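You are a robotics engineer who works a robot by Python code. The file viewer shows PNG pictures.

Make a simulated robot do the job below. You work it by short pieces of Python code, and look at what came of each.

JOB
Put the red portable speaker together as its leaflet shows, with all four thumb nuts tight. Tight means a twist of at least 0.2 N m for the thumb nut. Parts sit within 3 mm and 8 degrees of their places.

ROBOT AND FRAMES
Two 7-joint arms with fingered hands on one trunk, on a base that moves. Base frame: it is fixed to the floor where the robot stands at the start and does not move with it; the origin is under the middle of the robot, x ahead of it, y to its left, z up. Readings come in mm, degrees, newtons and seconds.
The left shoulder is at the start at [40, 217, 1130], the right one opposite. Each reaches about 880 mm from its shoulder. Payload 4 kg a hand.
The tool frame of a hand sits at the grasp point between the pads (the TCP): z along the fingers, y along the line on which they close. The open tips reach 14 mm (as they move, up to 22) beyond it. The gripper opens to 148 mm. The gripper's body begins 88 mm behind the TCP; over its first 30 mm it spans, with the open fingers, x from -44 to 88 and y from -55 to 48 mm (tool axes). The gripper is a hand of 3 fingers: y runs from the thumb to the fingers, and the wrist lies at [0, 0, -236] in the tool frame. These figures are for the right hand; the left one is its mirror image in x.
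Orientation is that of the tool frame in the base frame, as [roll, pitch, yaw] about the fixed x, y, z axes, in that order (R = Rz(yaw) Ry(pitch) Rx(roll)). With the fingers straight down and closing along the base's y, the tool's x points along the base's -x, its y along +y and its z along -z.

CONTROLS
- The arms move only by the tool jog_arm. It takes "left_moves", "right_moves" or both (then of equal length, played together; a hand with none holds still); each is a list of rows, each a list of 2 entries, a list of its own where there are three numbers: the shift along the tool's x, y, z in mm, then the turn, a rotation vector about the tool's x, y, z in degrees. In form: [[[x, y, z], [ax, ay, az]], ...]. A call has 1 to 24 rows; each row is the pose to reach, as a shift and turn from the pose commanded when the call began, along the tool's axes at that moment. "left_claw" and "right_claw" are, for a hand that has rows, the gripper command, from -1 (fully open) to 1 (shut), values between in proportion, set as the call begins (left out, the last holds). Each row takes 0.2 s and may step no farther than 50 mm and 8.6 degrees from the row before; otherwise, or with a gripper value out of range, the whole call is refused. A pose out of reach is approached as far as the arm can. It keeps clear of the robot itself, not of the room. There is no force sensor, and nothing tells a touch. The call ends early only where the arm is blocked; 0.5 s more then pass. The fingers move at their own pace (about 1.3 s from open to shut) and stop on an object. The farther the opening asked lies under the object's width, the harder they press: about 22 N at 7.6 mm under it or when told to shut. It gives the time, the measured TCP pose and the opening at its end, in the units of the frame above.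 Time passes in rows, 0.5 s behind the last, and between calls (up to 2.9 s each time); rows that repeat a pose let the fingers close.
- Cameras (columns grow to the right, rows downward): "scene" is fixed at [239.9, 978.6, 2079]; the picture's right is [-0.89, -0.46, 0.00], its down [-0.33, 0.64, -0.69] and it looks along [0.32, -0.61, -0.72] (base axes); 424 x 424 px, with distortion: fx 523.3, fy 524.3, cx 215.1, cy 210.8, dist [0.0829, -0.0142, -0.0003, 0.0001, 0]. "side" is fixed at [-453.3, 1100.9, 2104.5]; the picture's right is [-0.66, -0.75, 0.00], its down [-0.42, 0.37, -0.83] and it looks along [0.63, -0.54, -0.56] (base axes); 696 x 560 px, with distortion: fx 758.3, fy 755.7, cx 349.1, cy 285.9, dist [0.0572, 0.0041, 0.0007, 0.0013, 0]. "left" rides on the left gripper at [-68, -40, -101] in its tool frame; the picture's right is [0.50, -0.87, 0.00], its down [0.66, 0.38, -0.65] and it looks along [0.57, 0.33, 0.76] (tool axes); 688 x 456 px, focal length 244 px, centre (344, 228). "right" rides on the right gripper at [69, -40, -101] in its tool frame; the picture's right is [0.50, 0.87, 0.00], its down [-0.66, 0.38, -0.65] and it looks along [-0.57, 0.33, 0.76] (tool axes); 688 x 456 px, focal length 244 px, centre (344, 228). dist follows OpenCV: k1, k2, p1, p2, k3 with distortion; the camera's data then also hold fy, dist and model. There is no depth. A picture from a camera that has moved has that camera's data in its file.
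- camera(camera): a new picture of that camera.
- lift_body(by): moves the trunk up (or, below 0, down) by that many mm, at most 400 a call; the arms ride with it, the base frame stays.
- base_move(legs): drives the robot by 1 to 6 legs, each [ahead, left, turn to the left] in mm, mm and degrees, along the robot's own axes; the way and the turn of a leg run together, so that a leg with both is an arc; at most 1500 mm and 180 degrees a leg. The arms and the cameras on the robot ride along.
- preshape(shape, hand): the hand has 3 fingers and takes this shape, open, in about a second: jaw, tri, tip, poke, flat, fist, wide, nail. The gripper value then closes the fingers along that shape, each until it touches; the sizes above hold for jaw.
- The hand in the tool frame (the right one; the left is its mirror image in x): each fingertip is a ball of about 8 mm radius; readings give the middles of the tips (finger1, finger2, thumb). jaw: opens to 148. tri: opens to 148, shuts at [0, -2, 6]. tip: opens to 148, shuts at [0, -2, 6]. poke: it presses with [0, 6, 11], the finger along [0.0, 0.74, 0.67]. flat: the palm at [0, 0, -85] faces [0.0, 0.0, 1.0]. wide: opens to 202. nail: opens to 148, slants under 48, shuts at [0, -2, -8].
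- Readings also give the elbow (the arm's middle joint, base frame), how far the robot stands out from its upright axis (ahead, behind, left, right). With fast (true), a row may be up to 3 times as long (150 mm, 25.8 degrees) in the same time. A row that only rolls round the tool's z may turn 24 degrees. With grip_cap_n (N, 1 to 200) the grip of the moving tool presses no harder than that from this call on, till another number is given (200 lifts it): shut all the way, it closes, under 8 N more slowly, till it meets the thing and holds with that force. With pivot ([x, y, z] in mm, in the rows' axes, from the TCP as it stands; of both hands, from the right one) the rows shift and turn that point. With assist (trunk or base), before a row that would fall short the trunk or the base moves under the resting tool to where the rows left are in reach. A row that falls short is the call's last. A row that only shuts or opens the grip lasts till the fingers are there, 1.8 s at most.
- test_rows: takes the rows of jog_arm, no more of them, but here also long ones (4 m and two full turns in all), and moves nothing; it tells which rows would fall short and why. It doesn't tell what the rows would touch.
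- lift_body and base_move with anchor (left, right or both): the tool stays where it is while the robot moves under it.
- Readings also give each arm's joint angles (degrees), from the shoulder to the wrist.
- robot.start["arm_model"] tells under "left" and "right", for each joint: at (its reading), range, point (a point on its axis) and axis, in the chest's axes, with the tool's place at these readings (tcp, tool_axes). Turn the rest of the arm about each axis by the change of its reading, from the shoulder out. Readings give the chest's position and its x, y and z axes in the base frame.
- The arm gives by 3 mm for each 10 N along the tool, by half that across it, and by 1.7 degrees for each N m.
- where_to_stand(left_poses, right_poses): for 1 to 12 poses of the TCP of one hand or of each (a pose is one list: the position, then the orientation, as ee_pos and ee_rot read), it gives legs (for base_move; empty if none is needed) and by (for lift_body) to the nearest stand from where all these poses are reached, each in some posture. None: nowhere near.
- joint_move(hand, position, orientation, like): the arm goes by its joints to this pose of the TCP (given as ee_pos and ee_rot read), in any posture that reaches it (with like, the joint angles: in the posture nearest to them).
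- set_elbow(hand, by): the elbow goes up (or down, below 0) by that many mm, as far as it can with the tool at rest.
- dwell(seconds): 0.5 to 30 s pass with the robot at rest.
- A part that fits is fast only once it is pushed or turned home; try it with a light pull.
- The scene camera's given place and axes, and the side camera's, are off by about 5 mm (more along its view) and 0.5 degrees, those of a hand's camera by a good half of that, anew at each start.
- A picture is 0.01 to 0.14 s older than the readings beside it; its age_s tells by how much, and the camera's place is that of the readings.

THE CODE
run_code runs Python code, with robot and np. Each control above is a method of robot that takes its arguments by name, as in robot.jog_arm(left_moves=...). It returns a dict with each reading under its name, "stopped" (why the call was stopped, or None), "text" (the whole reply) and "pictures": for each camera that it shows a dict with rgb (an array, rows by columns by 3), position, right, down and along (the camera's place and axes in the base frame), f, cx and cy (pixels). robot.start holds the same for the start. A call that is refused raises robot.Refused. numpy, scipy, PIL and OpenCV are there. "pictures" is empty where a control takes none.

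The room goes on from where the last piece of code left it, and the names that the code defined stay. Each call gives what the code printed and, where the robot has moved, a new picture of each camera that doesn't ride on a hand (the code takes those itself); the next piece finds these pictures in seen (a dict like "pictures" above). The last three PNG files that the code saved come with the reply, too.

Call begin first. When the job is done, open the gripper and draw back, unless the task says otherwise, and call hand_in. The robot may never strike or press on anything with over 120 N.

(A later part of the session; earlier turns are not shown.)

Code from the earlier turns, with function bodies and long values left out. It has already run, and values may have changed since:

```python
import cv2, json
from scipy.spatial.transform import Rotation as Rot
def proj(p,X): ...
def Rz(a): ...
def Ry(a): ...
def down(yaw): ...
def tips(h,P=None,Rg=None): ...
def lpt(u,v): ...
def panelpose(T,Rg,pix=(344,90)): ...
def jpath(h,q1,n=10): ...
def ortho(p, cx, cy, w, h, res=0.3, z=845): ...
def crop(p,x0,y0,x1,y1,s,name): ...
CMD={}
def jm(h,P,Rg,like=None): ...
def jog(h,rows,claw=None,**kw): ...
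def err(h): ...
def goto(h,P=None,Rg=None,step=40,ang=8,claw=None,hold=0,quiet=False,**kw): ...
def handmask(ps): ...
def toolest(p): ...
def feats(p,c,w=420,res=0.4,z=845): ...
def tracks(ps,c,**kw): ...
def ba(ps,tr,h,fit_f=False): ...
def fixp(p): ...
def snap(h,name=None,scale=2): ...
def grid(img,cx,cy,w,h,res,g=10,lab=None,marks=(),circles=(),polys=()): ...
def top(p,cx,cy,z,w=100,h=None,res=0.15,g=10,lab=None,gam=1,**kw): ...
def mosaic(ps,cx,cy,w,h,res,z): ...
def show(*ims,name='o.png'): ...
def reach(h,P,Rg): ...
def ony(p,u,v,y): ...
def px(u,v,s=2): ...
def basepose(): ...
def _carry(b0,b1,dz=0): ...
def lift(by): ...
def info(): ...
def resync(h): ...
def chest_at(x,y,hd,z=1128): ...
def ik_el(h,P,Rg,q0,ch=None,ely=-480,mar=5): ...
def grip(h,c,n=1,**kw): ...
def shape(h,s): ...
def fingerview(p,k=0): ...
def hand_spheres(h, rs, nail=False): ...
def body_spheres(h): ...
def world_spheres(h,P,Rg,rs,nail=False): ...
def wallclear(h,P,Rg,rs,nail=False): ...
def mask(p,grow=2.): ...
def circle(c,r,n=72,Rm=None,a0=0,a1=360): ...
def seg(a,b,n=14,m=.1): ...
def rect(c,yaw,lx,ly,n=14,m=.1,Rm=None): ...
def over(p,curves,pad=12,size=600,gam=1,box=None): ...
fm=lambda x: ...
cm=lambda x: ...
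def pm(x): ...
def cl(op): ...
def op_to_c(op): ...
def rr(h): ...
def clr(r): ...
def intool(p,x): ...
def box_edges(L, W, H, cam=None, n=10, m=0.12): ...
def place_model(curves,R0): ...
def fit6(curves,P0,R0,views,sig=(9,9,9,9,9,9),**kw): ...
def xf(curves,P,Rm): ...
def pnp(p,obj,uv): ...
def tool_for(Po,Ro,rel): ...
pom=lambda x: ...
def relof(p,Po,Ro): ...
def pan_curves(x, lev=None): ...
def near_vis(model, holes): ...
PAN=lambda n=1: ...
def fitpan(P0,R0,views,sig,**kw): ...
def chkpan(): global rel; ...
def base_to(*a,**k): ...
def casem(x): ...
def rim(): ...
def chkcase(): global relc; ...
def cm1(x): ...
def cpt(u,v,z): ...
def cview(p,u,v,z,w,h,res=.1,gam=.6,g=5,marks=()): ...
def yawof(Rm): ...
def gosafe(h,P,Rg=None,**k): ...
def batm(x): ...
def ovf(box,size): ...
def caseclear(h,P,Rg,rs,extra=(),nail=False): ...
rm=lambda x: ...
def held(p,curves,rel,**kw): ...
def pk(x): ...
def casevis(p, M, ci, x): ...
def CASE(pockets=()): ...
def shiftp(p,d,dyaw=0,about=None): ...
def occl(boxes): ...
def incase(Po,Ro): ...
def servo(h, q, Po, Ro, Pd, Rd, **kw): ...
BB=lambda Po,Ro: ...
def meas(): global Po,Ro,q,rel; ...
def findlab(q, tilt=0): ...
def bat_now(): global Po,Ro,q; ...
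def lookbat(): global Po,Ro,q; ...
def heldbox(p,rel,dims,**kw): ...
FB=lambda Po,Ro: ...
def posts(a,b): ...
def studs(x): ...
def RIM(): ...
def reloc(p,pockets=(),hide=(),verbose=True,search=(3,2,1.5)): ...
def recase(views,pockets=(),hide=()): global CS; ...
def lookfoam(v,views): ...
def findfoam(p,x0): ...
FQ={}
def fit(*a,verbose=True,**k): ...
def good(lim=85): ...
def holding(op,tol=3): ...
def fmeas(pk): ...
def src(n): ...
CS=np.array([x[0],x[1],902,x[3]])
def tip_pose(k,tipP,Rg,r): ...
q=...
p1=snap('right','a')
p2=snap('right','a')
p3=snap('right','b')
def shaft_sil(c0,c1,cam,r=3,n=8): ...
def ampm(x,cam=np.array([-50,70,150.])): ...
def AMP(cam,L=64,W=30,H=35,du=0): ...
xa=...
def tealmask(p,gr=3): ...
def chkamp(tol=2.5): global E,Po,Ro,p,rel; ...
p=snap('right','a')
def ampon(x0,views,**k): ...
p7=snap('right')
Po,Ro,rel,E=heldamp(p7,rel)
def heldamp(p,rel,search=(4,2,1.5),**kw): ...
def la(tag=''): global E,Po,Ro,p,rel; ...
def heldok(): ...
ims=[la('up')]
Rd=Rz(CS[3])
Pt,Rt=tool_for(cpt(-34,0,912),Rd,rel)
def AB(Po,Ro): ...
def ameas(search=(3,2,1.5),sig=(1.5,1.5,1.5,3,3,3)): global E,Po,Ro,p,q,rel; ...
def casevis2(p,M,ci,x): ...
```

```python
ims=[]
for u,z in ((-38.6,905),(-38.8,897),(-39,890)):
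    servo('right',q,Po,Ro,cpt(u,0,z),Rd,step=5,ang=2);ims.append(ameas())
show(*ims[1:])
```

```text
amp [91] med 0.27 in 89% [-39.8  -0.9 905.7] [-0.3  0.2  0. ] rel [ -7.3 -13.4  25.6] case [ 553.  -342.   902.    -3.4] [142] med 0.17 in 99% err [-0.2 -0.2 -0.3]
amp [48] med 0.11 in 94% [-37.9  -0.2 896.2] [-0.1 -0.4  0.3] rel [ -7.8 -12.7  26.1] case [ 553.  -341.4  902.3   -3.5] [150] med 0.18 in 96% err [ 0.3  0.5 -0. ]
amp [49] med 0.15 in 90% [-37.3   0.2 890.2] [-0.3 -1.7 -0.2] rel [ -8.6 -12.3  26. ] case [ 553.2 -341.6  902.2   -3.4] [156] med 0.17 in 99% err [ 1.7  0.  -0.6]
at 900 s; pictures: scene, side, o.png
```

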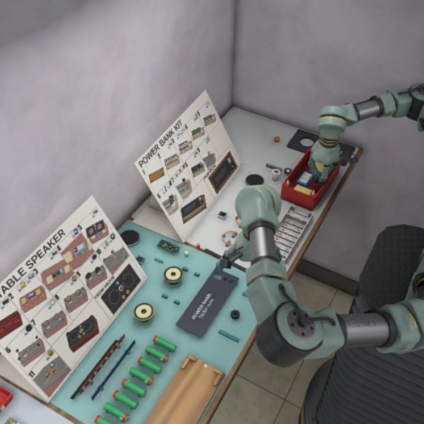

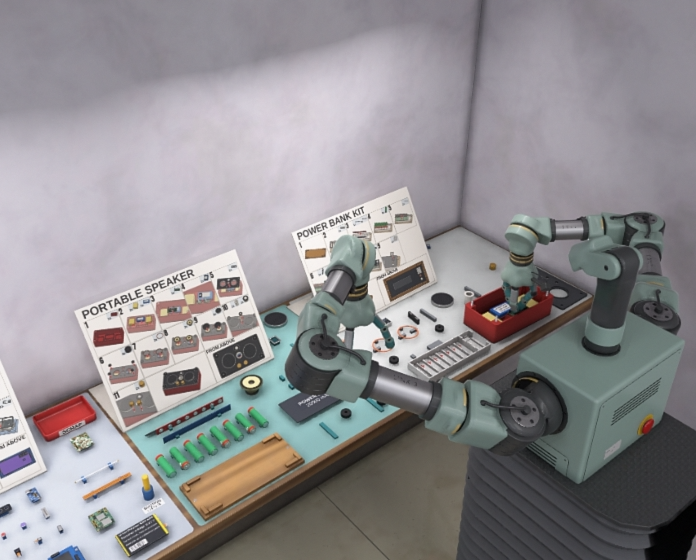

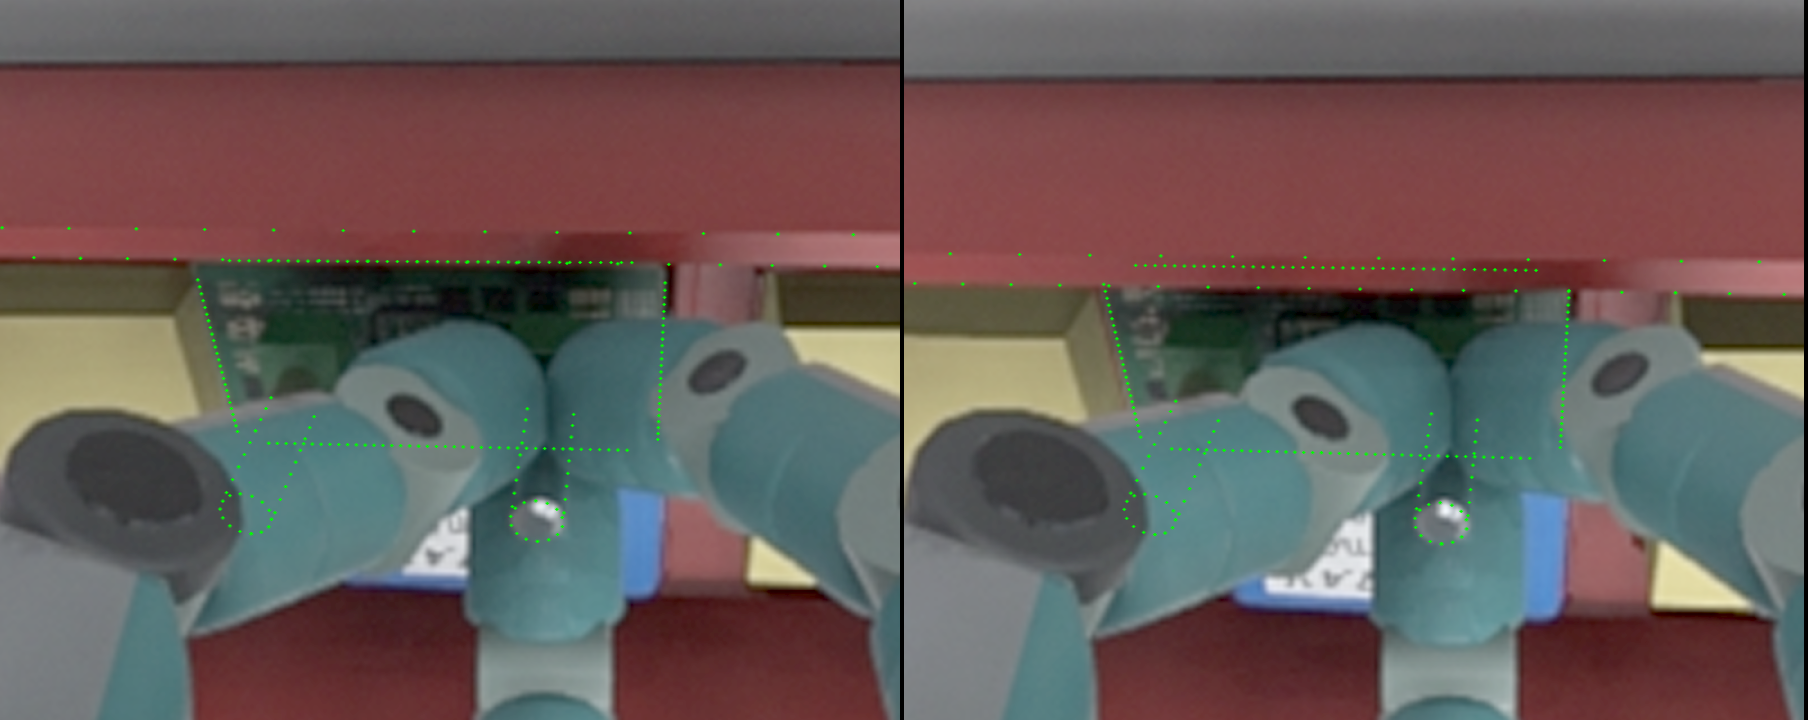

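```python
Rt=q['T'][1];st=rel[0]+rel[1]@[xa[7],17,xa[6]]
R1=Rt.T@(Rd@Ry(.2));rel=(st-R1@[xa[7],17,xa[6]],R1);print(rel[0]);rel0=rel
def ameas2():
    global Po,Ro,E,p,q
    heldok();p=snap('right');_,_,rl,E=heldamp(p,rel0,verbose=False,sig=(1,1,3,3,.3,.5),vis=casevis2);t=FQ['txt'].split(' n ')[1]
    P,Rt=p['T'];q=reloc(p,(),[AB(P+Rt@rel0[0],Rt@rel0[1])],verbose=False);good(85)
    P,Rt=q['T'];Po,Ro=P+Rt@rel0[0],Rt@rel0[1]
    print('amp',*incase(Po,Ro),'seen',t,*incase(P+Rt@rl[0],Rt@rl[1]),'case',q['case'],'err',err('right')[0],rr('right')[0])
    return over(q,xf(E,Po,Ro),box=(325,185,70,50),size=640,gam=.5)
ims=[ameas2()]
for z in (886,883.5,881.3):
    servo('right',q,Po,Ro,cpt(-39,0,z),Rd,step=3,ang=2);ims.append(ameas2())
show(*ims[1:])
```

```text
[ -7.6 -12.7  26.1]
amp [-38.4   0.4 890.1] [ 0.   0.2 -0. ] seen [49] med 0.19 in 84% [-38.3   0.3 890.1] [-0.3  0.1 -0.1] case [ 553.3 -341.6  902.2   -3.4] err [ 1.7  0.  -0.6] [8.1 9.8 7.7]
amp [-39.5   0.  886.9] [0.1 0.2 0.1] seen [37] med 0.27 in 92% [-39.6  -0.1 885.5] [ 0.2  0.2 -0. ] case [ 553.2 -342.1  901.3   -3.4] err [ 1.1 -0.2 -0.5] [9.1 9.  7.7]
amp [-40.    0.5 885.6] [ 0.   0.1 -0. ] seen [38] med 0.39 in 89% [-40.6  -0.7 884.3] [-1.   0.1  0.1] case [ 553.5 -342.3  902.4   -3.3] err [-0.7 -0.3  2.7] [8.  8.5 7.7]
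goto err [-0.1  1.3  4.6] [ 0.2 -0.2 -0.1]
amp [-39.5   0.8 884.2] [ 0.3 -0.5 -0.4] seen [39] med 0.41 in 67% [-39.9  -0.3 883.9] [-0.9 -0.6 -0.3] case [ 554.3 -341.7  901.1   -3.4] err [-0.1  1.3  4.6] [8.  8.5 7.7]
at 903 s; pictures: scene, side, o.png
```

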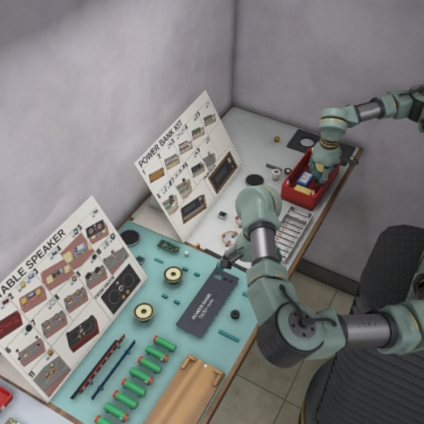

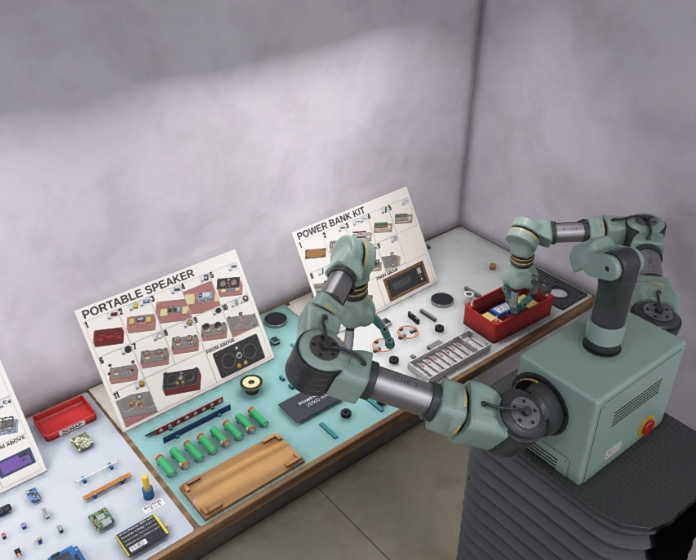

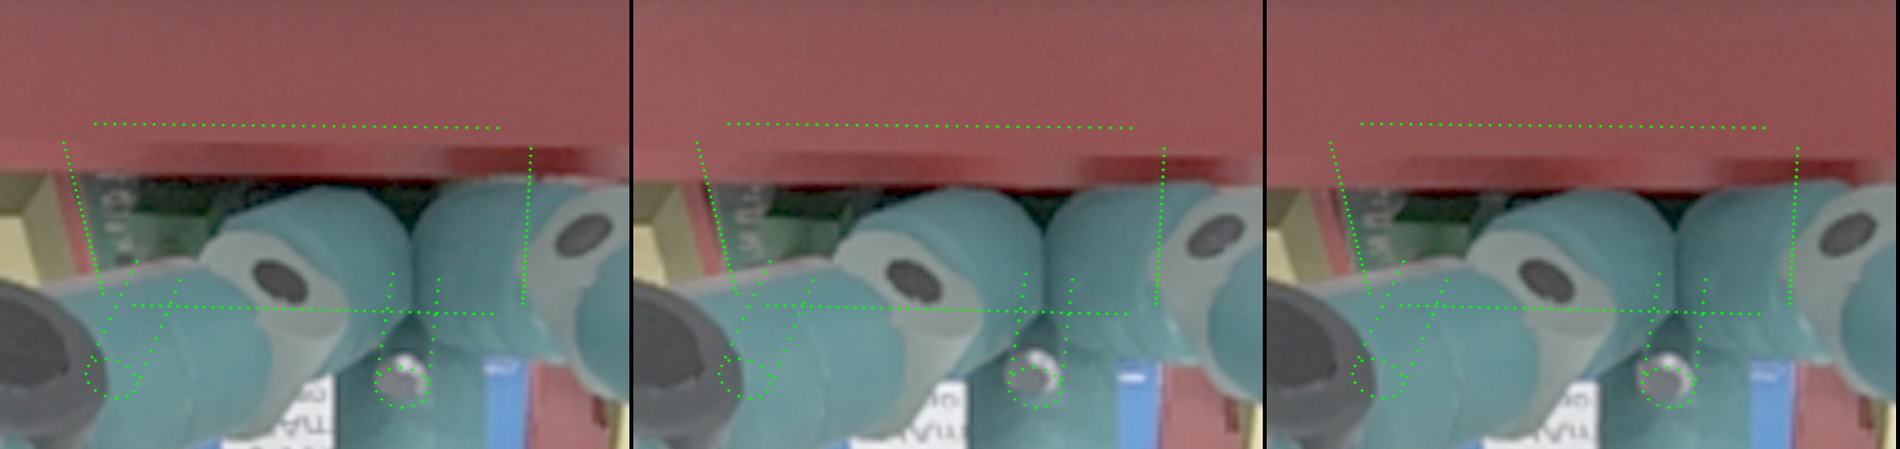

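```python
def cmove(du,dv,dz,**k): return goto('right',CMD['right'][0]+Rz(CS[3])@[du,dv,dz],quiet=True,**k)
cmove(0,0,3.2);ims=[ameas2()]
cmove(1.5,0,0);ims.append(ameas2())
cmove(1,0,0);ims.append(ameas2())
show(*ims)
```

```text
amp [-39.    0.6 884.9] [ 0.3 -0.3 -0.4] seen [37] med 0.42 in 86% [-39.7  -0.6 883.7] [-0.7 -0.4 -0.3] case [ 554.  -341.8  901.8   -3.4] err [-0.4  0.5  3.6] [9.2 8.5 7.7]
amp [-38.8   0.6 884.9] [ 0.3 -0.3 -0.4] seen [37] med 0.26 in 78% [-39.5  -0.6 883.7] [-0.7 -0.4 -0.3] case [ 554.  -341.8  901.9   -3.5] err [-1.7  0.6  3.7] [9.2 8.5 7.7]
amp [-38.7   0.6 884.9] [ 0.3 -0.3 -0.3] seen [38] med 0.33 in 82% [-39.4  -0.5 883.8] [-0.7 -0.4 -0.2] case [ 553.9 -341.8  901.9   -3.5] err [-2.7  0.6  3.7] [9.2 8.5 7.7]
at 904 s; pictures: scene, side, o.png
```

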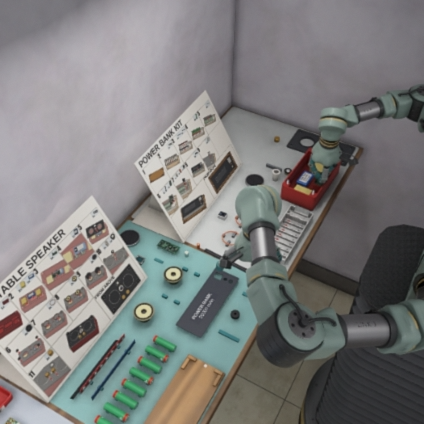

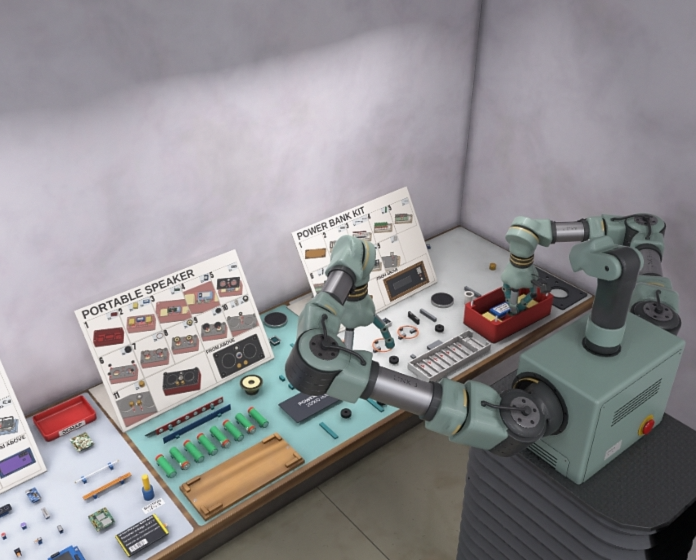

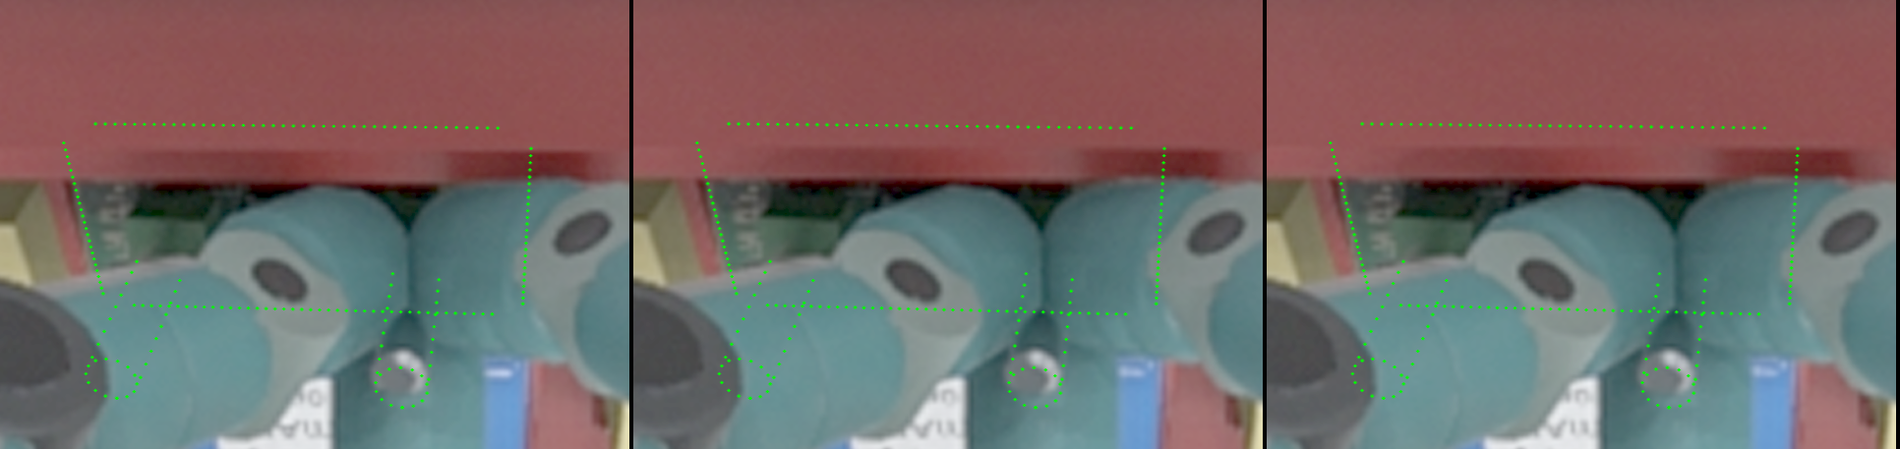

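```python
cmove(-2.3,0,2.5);print(err('right'))
grip('right',clr(14),2);print(rr('right'),err('right'))
cmove(1,0,35,step=8)
gosafe('right',cpt(-20,0,950),down(40),claw=clr(60))
pA=snap('right')
gosafe('right',cpt(-30,0,945),down(147))
pB=snap('right');recase([pB]);print(CS)
Qs=[reloc(p) for p in (pA,pB)]
def lookamp(Qs,z=882.5):
    out=[]
    for q in Qs:
        tealmask(q);E=AMP(Rd.T@(q['position']-cpt(-39,0,z)),*xa[4:])
        Po,Ro=fit6(E,cpt(-39,0,z),Rd,[q],search=(5,3,2),sig=(3,3,3,5,5,5),vis=casevis2);print(*incase(Po,Ro),'shafts',[incase(Po+Ro@[xa[7],s*17,xa[6]],Ro)[0] for s in(1,-1)])
        out.append(over(q,xf(E,Po,Ro),size=900,gam=.55,pad=15))
    return out
show(*lookamp(Qs))
```

```text
(array([-0.1,  0.2,  1.5]), array([ 0.1, -0.1, -0. ]))
(array([13.7, 13.5, 13.8]), array([6.2, 6.7, 5.9])) (array([-0.1, -0.5, -1.1]), array([ 0.1, -0.1, -0. ]))
fit [554.23, -340.86, 901.38, -3.44] n [124] med 0.14 in 99%
[ 554.2 -340.9  902.    -3.4]
fit [553.78, -341.61, 901.92, -3.4] n [128] med 0.10 in 100%
fit [554.23, -340.86, 901.38, -3.44] n [124] med 0.14 in 99%
fit [515.16, -339.66, 886.88, 2.49, 0.18, 0.18] n [168] med 0.39 in 71%
[-39.1  -1.1 886.9] [2.5 0.3 0.2] shafts [array([-40. ,  14.3, 922.8]), array([-39.8, -19.7, 921.3])]
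fit [519.54, -338.0, 888.01, 1.15, -4.66, 0.81] n [149] med 0.42 in 79%
[-34.8   0.8 888. ] [ 1.4 -4.6  0.8] shafts [array([-38.9,  16.9, 923.4]), array([-38.4, -17.1, 922.6])]
at 913 s; pictures: scene, side, o.png
```

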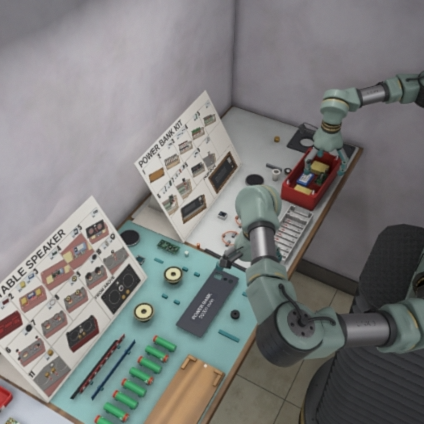

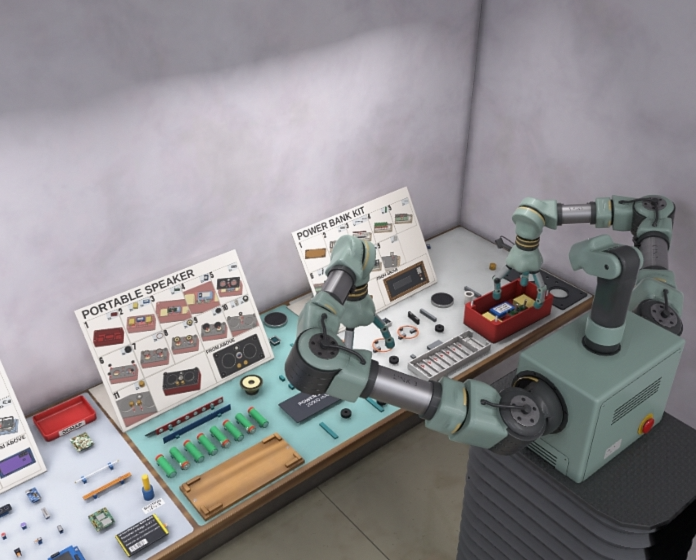

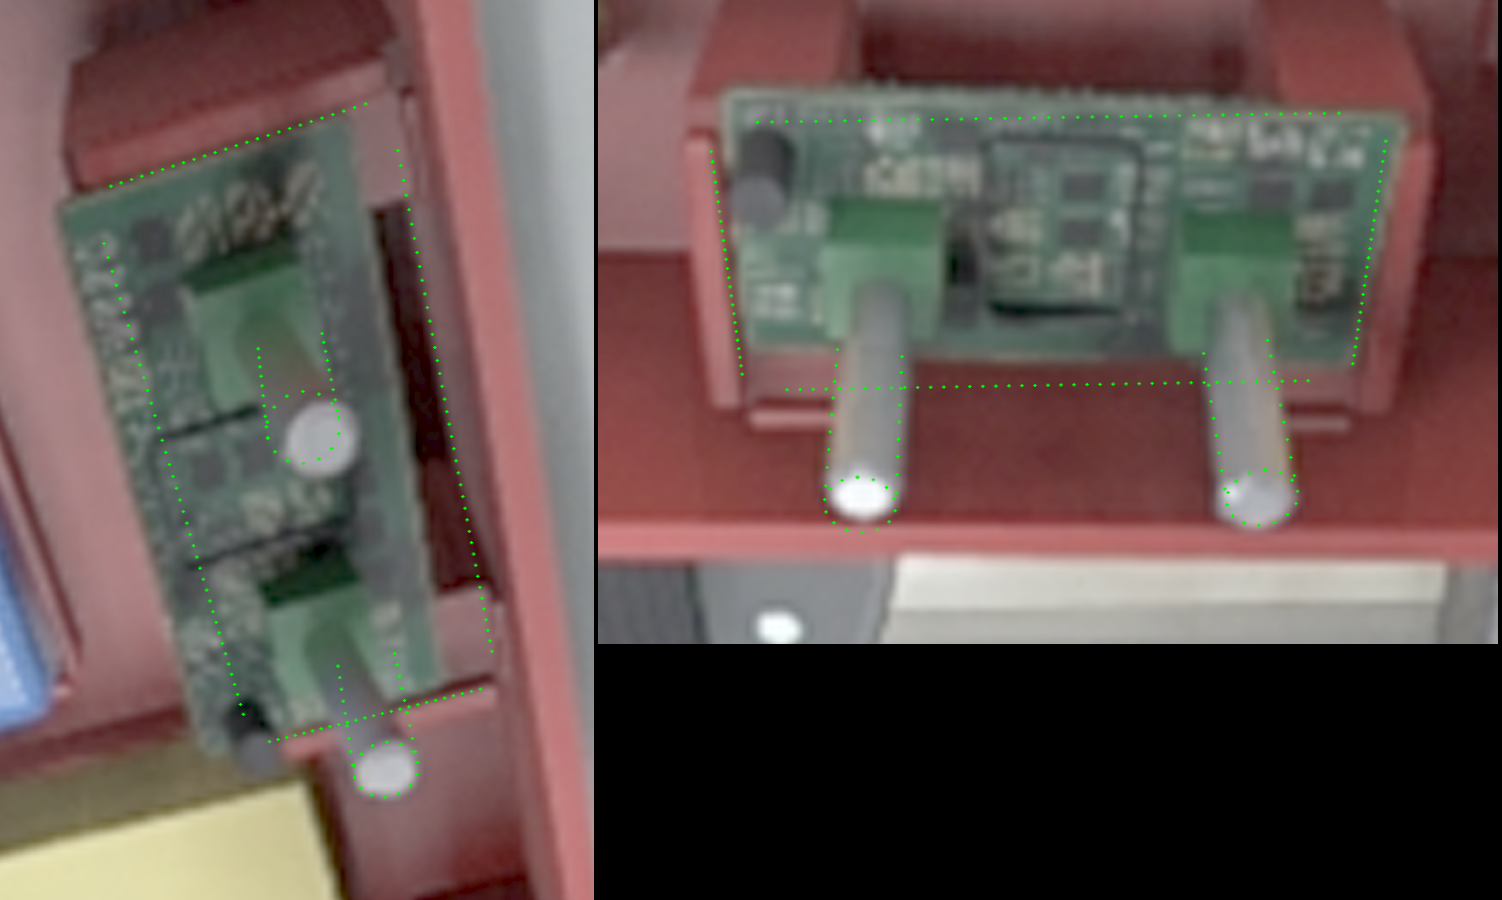

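```python
def fitamp(Qs,Po,Ro,dims=None,search=(5,3,2),sig=(5,5,5,9,9,9)):
    for q in Qs: tealmask(q)
    Es=[AMP(Ro.T@(q['position']-Po),*xa[4:]) for q in Qs];n=len(Es[0]);E=sum(Es,[])
    def vis(p,M,ci,x):
        k=[i for i,q in enumerate(Qs) if q is p][0];return (ci//n==k)&casevis2(p,M,ci,x)
    Po,Ro=fit6(E,Po,Ro,Qs,search=search,sig=sig,vis=vis)
    print('AMP',*incase(Po,Ro),'shafts',[incase(Po+Ro@[xa[7],s*17,xa[6]],Ro)[0] for s in(1,-1)])
    return Po,Ro,[over(q,xf(e,Po,Ro),size=800,gam=.55,pad=15) for q,e in zip(Qs,Es)]
Po,Ro,ims=fitamp(Qs,cpt(-33,0,886),Rd@Rz(2)@Ry(-9))
show(*ims)
print(xa)
```

```text
fit [520.13, -339.06, 884.5, 0.32, 0.32, -3.89] n [185, 179] med 0.38 in 77%
AMP [-34.2  -0.3 884.5] [ 0.3 -8.7 -1.9] shafts [array([-39.9,  16.8, 919.2]), array([-41. , -17.2, 919.1])]
[ 968.2 -553.2  844.4   -1.2   62.6   28.9   35.2   -1. ]
at 913 s; pictures: o.png
```

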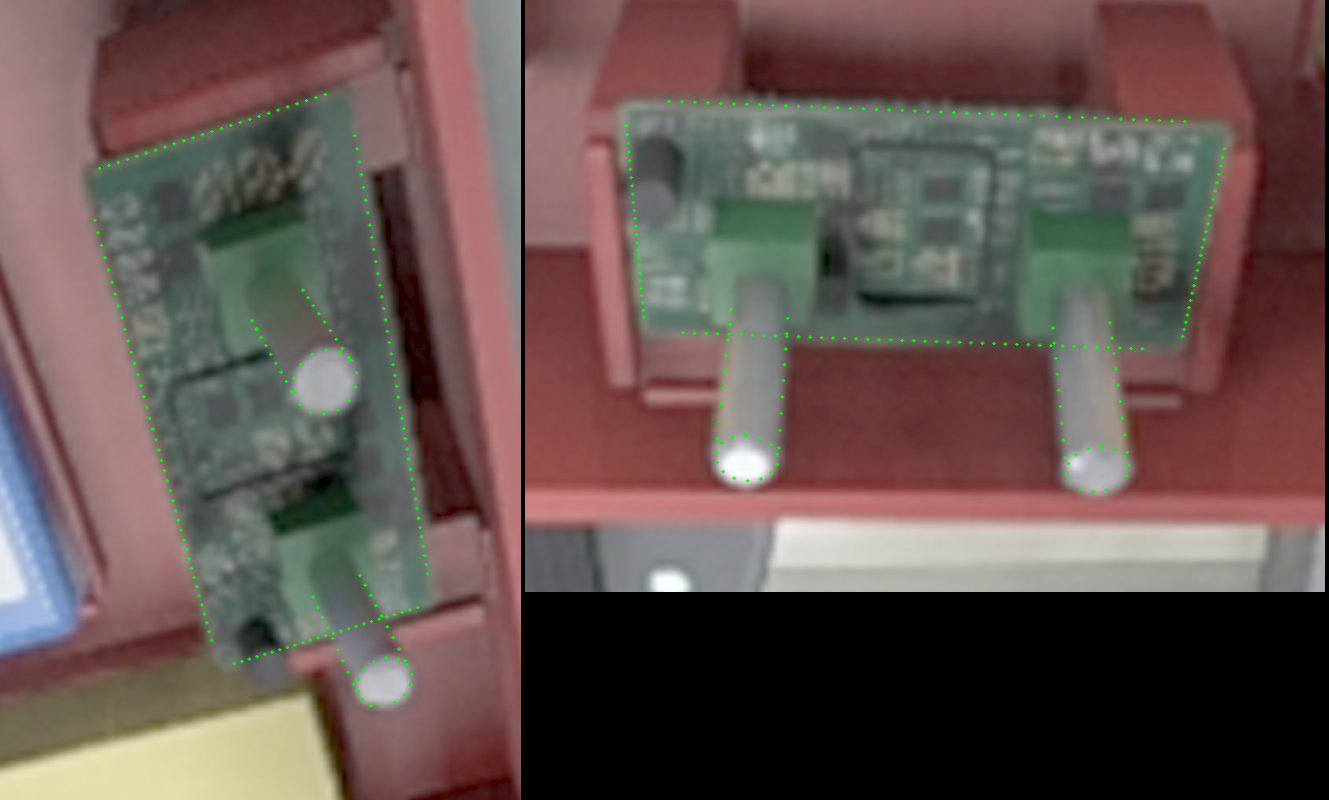

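```python
cams=[Ro.T@(q['position']-Po) for q in Qs];n_=len(AMP(cams[0]))
def vis_(p,M,ci,x):
    k=[i for i,q in enumerate(Qs) if q is p][0];return (ci//n_==k)&casevis2(p,M,ci,x)
xx=fit(lambda x:xf(sum([AMP(c,*x[6:]) for c in cams],[]),x[:3],Rot.from_rotvec(np.radians(x[3:6])).as_matrix()@Ro),[*Po,0,0,0,64,30,35,-.5],Qs,sig=[5,5,5,9,9,9,3,3,3,3],search=(3,2,1.5),vis=vis_)
xa[4:]=xx[6:]
Po,Ro,ims=fitamp(Qs,Po,Ro);show(*ims,name='a.png')
print('rear edge',[incase(Po+Ro@[xa[5]/2,s*8,-.8],Ro)[0] for s in(1,-1)])
gosafe('right',cpt(-2,0,935),Rd@down(210),claw=clr(9.5));grip('right',clr(9.5),2);print(rr('right'))
print(caseclear('right',cpt(-13,0,892),Rd@down(210),9.5))
goto('right',cpt(-2,0,892),step=10);p=snap('right');q=reloc(p)
show(over(q,xf(AMP(Ro.T@(q['position']-Po),*xa[4:]),Po,Ro),size=800,gam=.55,pad=25))
```

```text
fit [519.83, -338.4, 883.91, 1.13, 0.51, 0.14, 64.52, 30.03, 35.95, -0.97] n [185, 182] med 0.24 in 92%
fit [519.83, -338.34, 883.91, 1.22, 0.52, 0.13] n [188, 181] med 0.26 in 87%
AMP [-34.5   0.5 883.9] [ 1.5 -8.  -1.9] shafts [array([-40. ,  16.7, 919.8]), array([-41. , -17.3, 918.9])]
rear edge [array([-19.3,   8. , 885.4]), array([-19.8,  -8. , 885. ])]
(array([12.4, 15.8, 18.1]), array([6.6, 5.6, 5.5]))
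{'wall_u': 22.6, 'wall_v': 70.2, 'ped': 6.5, 'post': 53.0, 'stud': 52.7, 'floor': 32.0, 'bat': 14.7, 'foam': 36.4}
fit [552.69, -341.95, 902.67, -3.46] n [93] med 0.09 in 100%
at 918 s; pictures: scene, side, a.png, o.png
```

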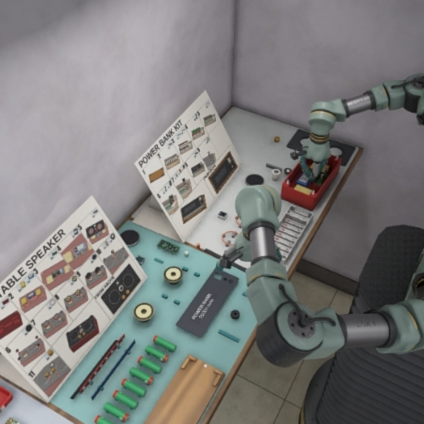

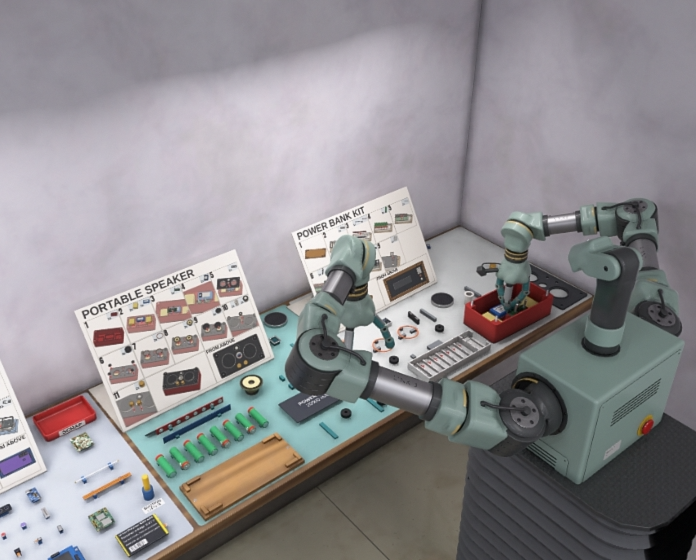

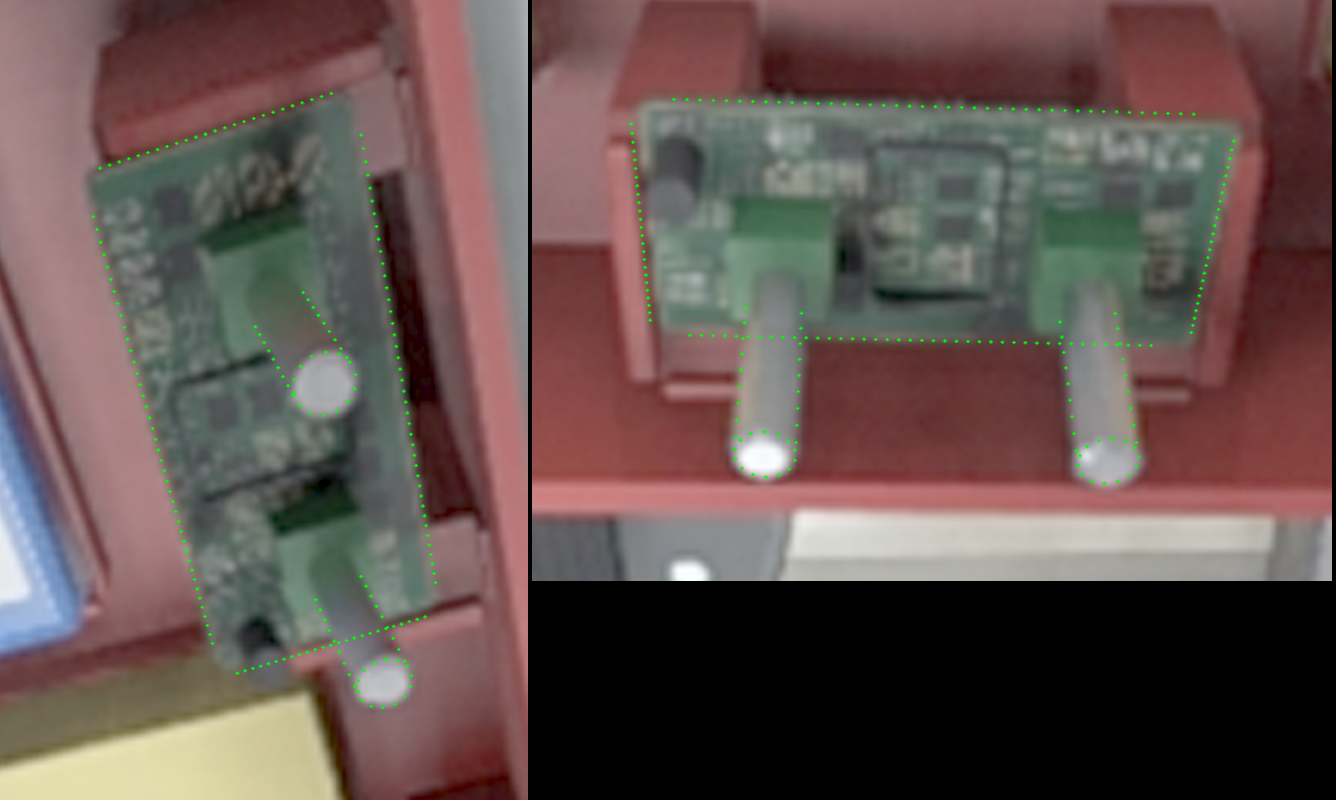

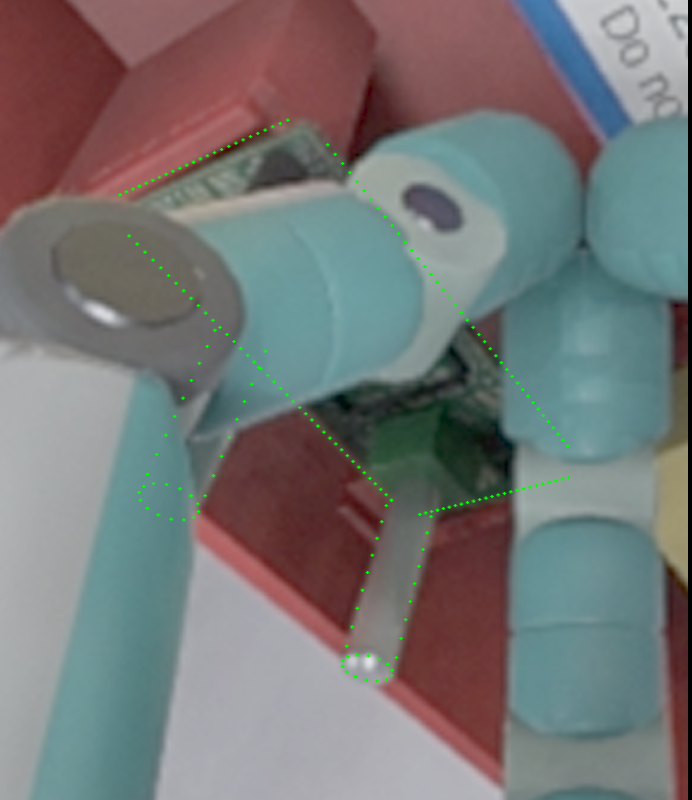

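```python
ims=[]
for u in (-7,-9,-11,-12.5):
    goto('right',cpt(u,0,891.5));p=snap('right');q=reloc(p,verbose=False)
    print(u,incase(*q['T'])[0],err('right')[0],q['case'])
    Po,Ro,im=fitamp([q],Po+Rd@[-1.,0,0]*(u<-8),Ro,search=(4,2),sig=(3,1,1,2,4,2));ims.append(cv2.resize(im[0],None,fx=.6,fy=.6))
show(*ims)
```

```text
-7 [ -5.6   1.5 890.6] [ 0.5  0.2 -0.3] [ 553.2 -341.9  902.5   -3.4]
fit [520.45, -339.02, 884.02, -1.26, -0.61, -0.65] n [92] med 0.22 in 84%
AMP [-33.8  -0.2 884. ] [ 0.3 -8.8 -2.4] shafts [array([-39.6,  16.9, 919.5]), array([-41. , -17.1, 919.3])]
-9 [ -7.8   2.1 891.4] [ 1.1  1.7 -0.5] [ 553.9 -340.3  902.    -3.4]
fit [518.57, -338.63, 883.82, 0.0, 0.74, 1.04] n [95] med 0.25 in 85%
AMP [-35.7   0.1 883.8] [ 0.2 -8.  -1.4] shafts [array([-41.3,  17.1, 919.3]), array([-42.1, -16.9, 919.2])]
-11 [ -9.7   1.4 891.4] [0.6 0.3 0.1] [ 552.9 -341.5  902.3   -3.4]
fit [516.48, -338.55, 883.56, -0.23, 0.38, 1.43] n [95] med 0.28 in 87%
AMP [-37.8   0.  883.6] [-0.  -7.7  0.1] shafts [array([-43.6,  17.1, 919. ]), array([-43.5, -16.9, 919.1])]
-12.5 [-10.9   0.9 891. ] [ 1.5 -0.6 -0.2] [ 553.4 -341.5  902.2   -3.5]
fit [516.42, -338.41, 883.61, 0.21, 0.78, 2.07] n [81] med 0.23 in 70%
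AMP [-37.9   0.2 883.6] [ 0.1 -6.9  2.1] shafts [array([-43.8,  16.9, 919.2]), array([-42.5, -17.1, 919.1])]
at 921 s; pictures: scene, side, o.png
```

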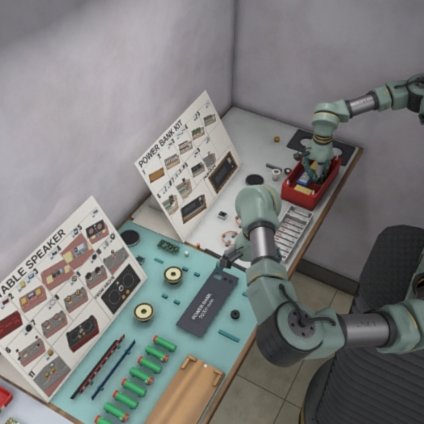

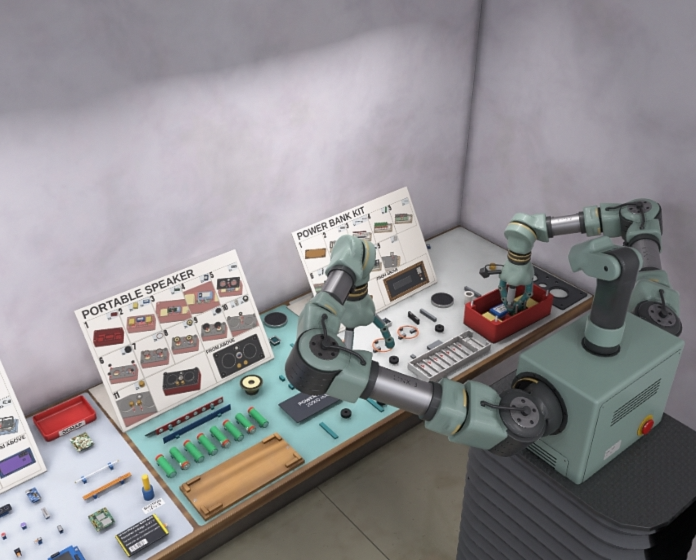

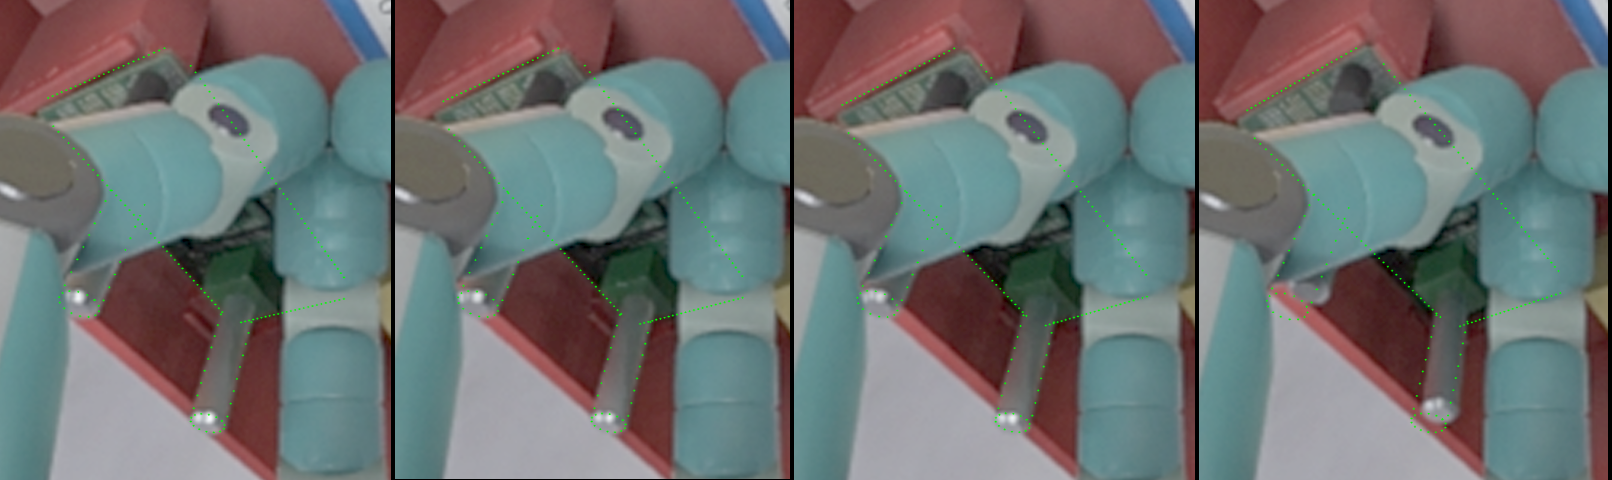

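```python
goto('right',cpt(-3,0,893));goto('right',cpt(-3,0,940),step=15)
gosafe('right',cpt(-25,0,945),down(215),claw=clr(60));grip('right',clr(60))
pC=snap('right')
gosafe('right',cpt(-30,0,945),down(147));pB=snap('right')
gosafe('right',cpt(-25,0,945),down(80));pA=snap('right')
recase([pA,pB,pC]);print(CS)
Qs=[reloc(p,verbose=False) for p in (pA,pB,pC)]
Po,Ro,ims=fitamp(Qs,cpt(-39,0,881.5),Rd);show(*[cv2.resize(i,None,fx=.8,fy=.8) for i in ims],name='a.png')
zb=Po[2]
show(*[cview(q,-39,0,zb+1.5,50,40,res=.08,gam=.55) for q in Qs],name='b.png')
```

```text
fit [553.24, -341.54, 902.74, -3.44] n [127, 132, 111] med 0.28 in 94%
[ 553.2 -341.5  902.    -3.4]
fit [513.77, -339.26, 881.92, -0.13, 0.43, -0.09] n [179, 182, 181] med 0.24 in 86%
AMP [-39.5  -0.1 881.9] [-0.2  0.4 -0. ] shafts [array([-40.2,  17. , 917.8]), array([-40.3, -17. , 917.9])]
at 929 s; pictures: scene, side, a.png, b.png
```

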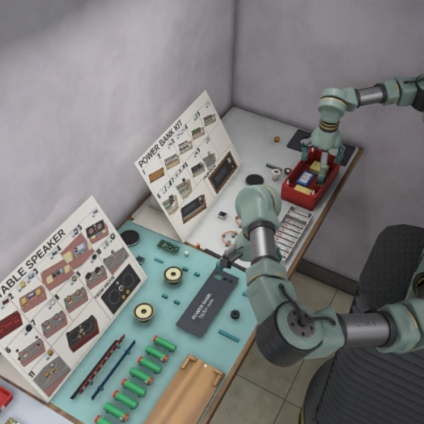

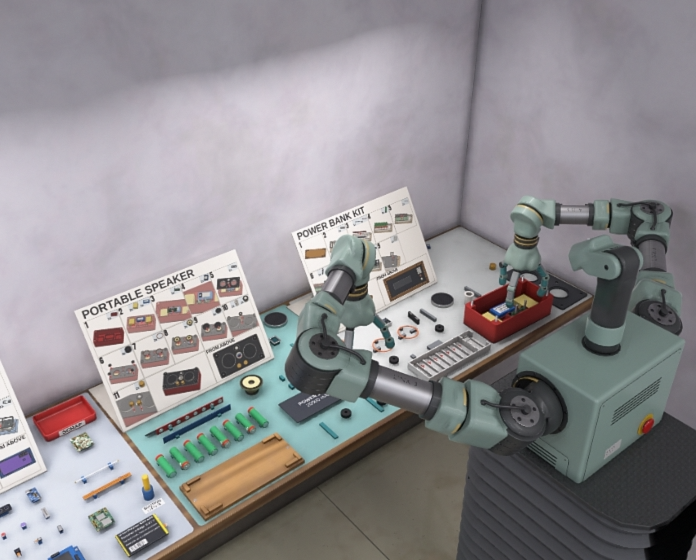

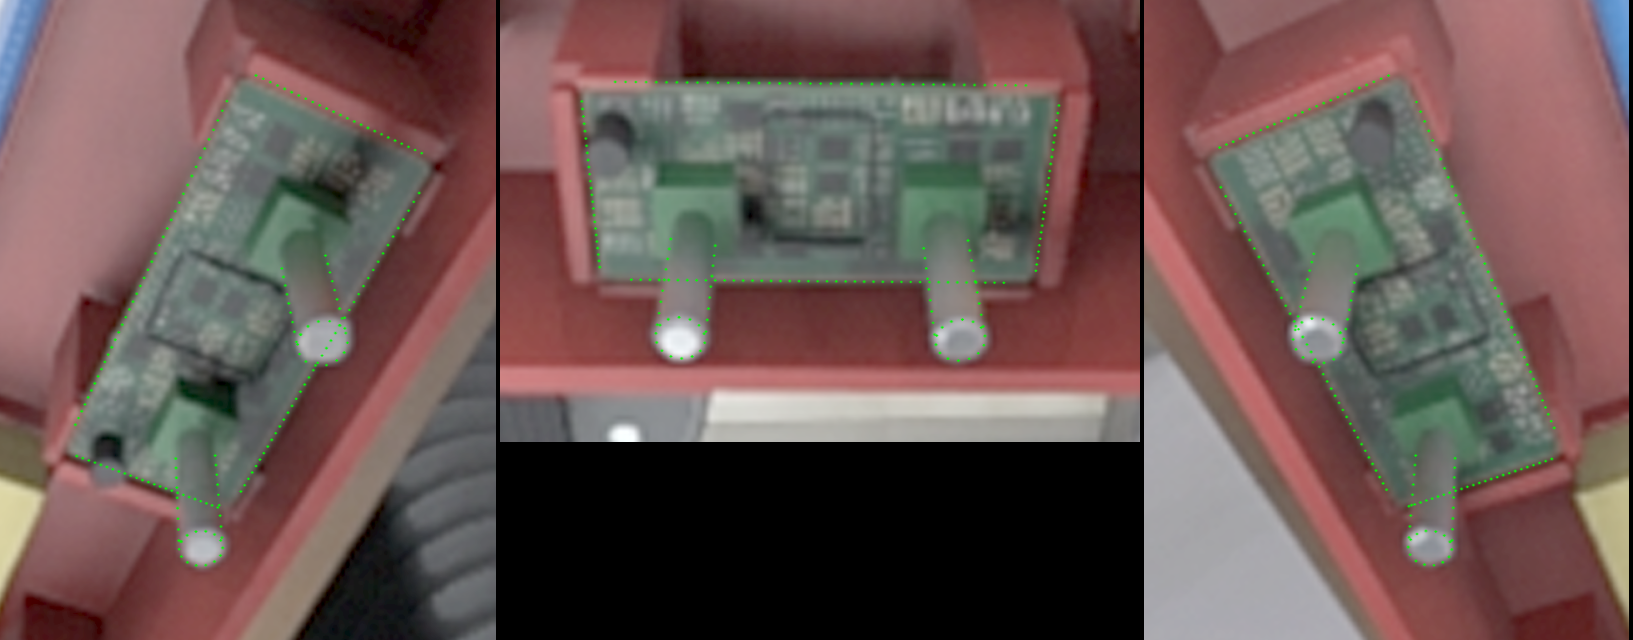

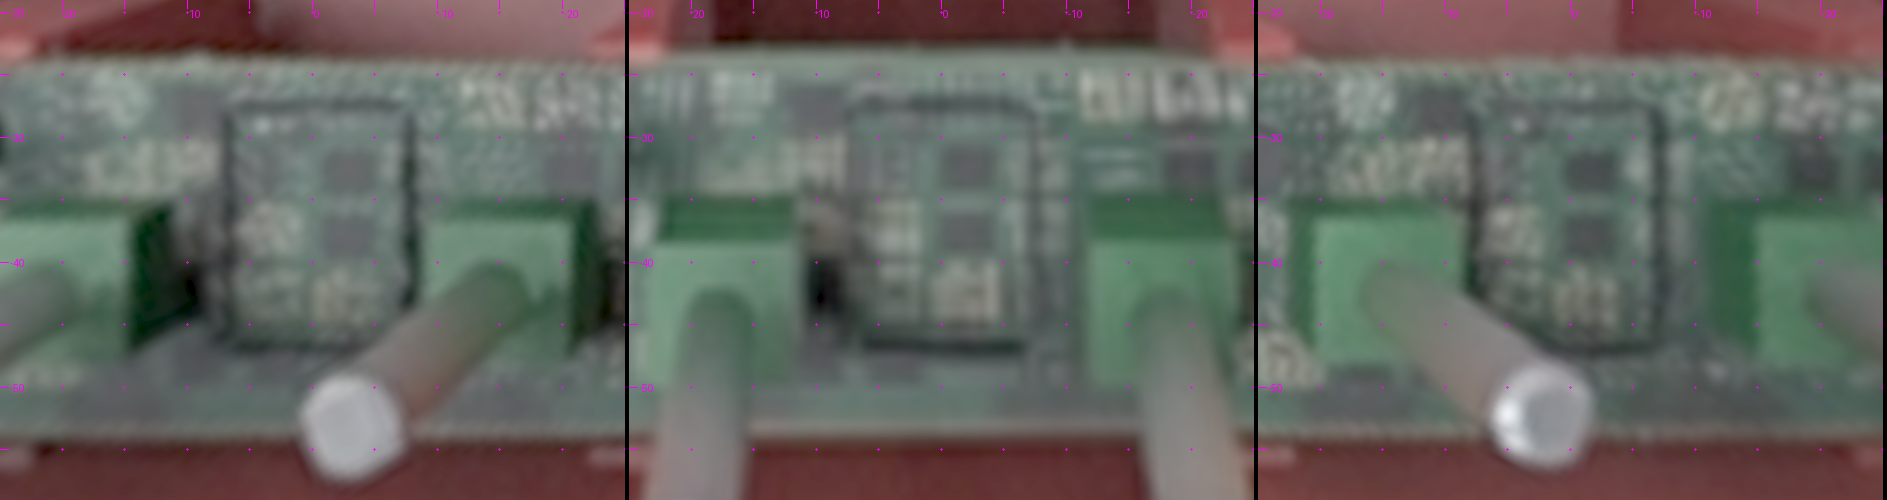

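```python
AP=(incase(Po,Ro)[0].copy())
c0=np.array([965.5,-448.5,845])
ims=[]
for p in (p1,p2,p3,p7):
    u=proj(p,c0);ims.append(over(p,[np.zeros((1,3))+5000],box=(u[0],u[1],26),size=480,gam=.7));print(u,p['position']-c0)
show(*ims)
```

```text
[347.6 206.4] [-133.2   17.   140.3]
[374.8 130.1] [-79.   37.6 145.8]
[417.5  22.6] [-75.1 -17.6 152.7]
[389.2 237.2] [-147.4  -38.   128.1]
at 929 s; pictures: o.png
```

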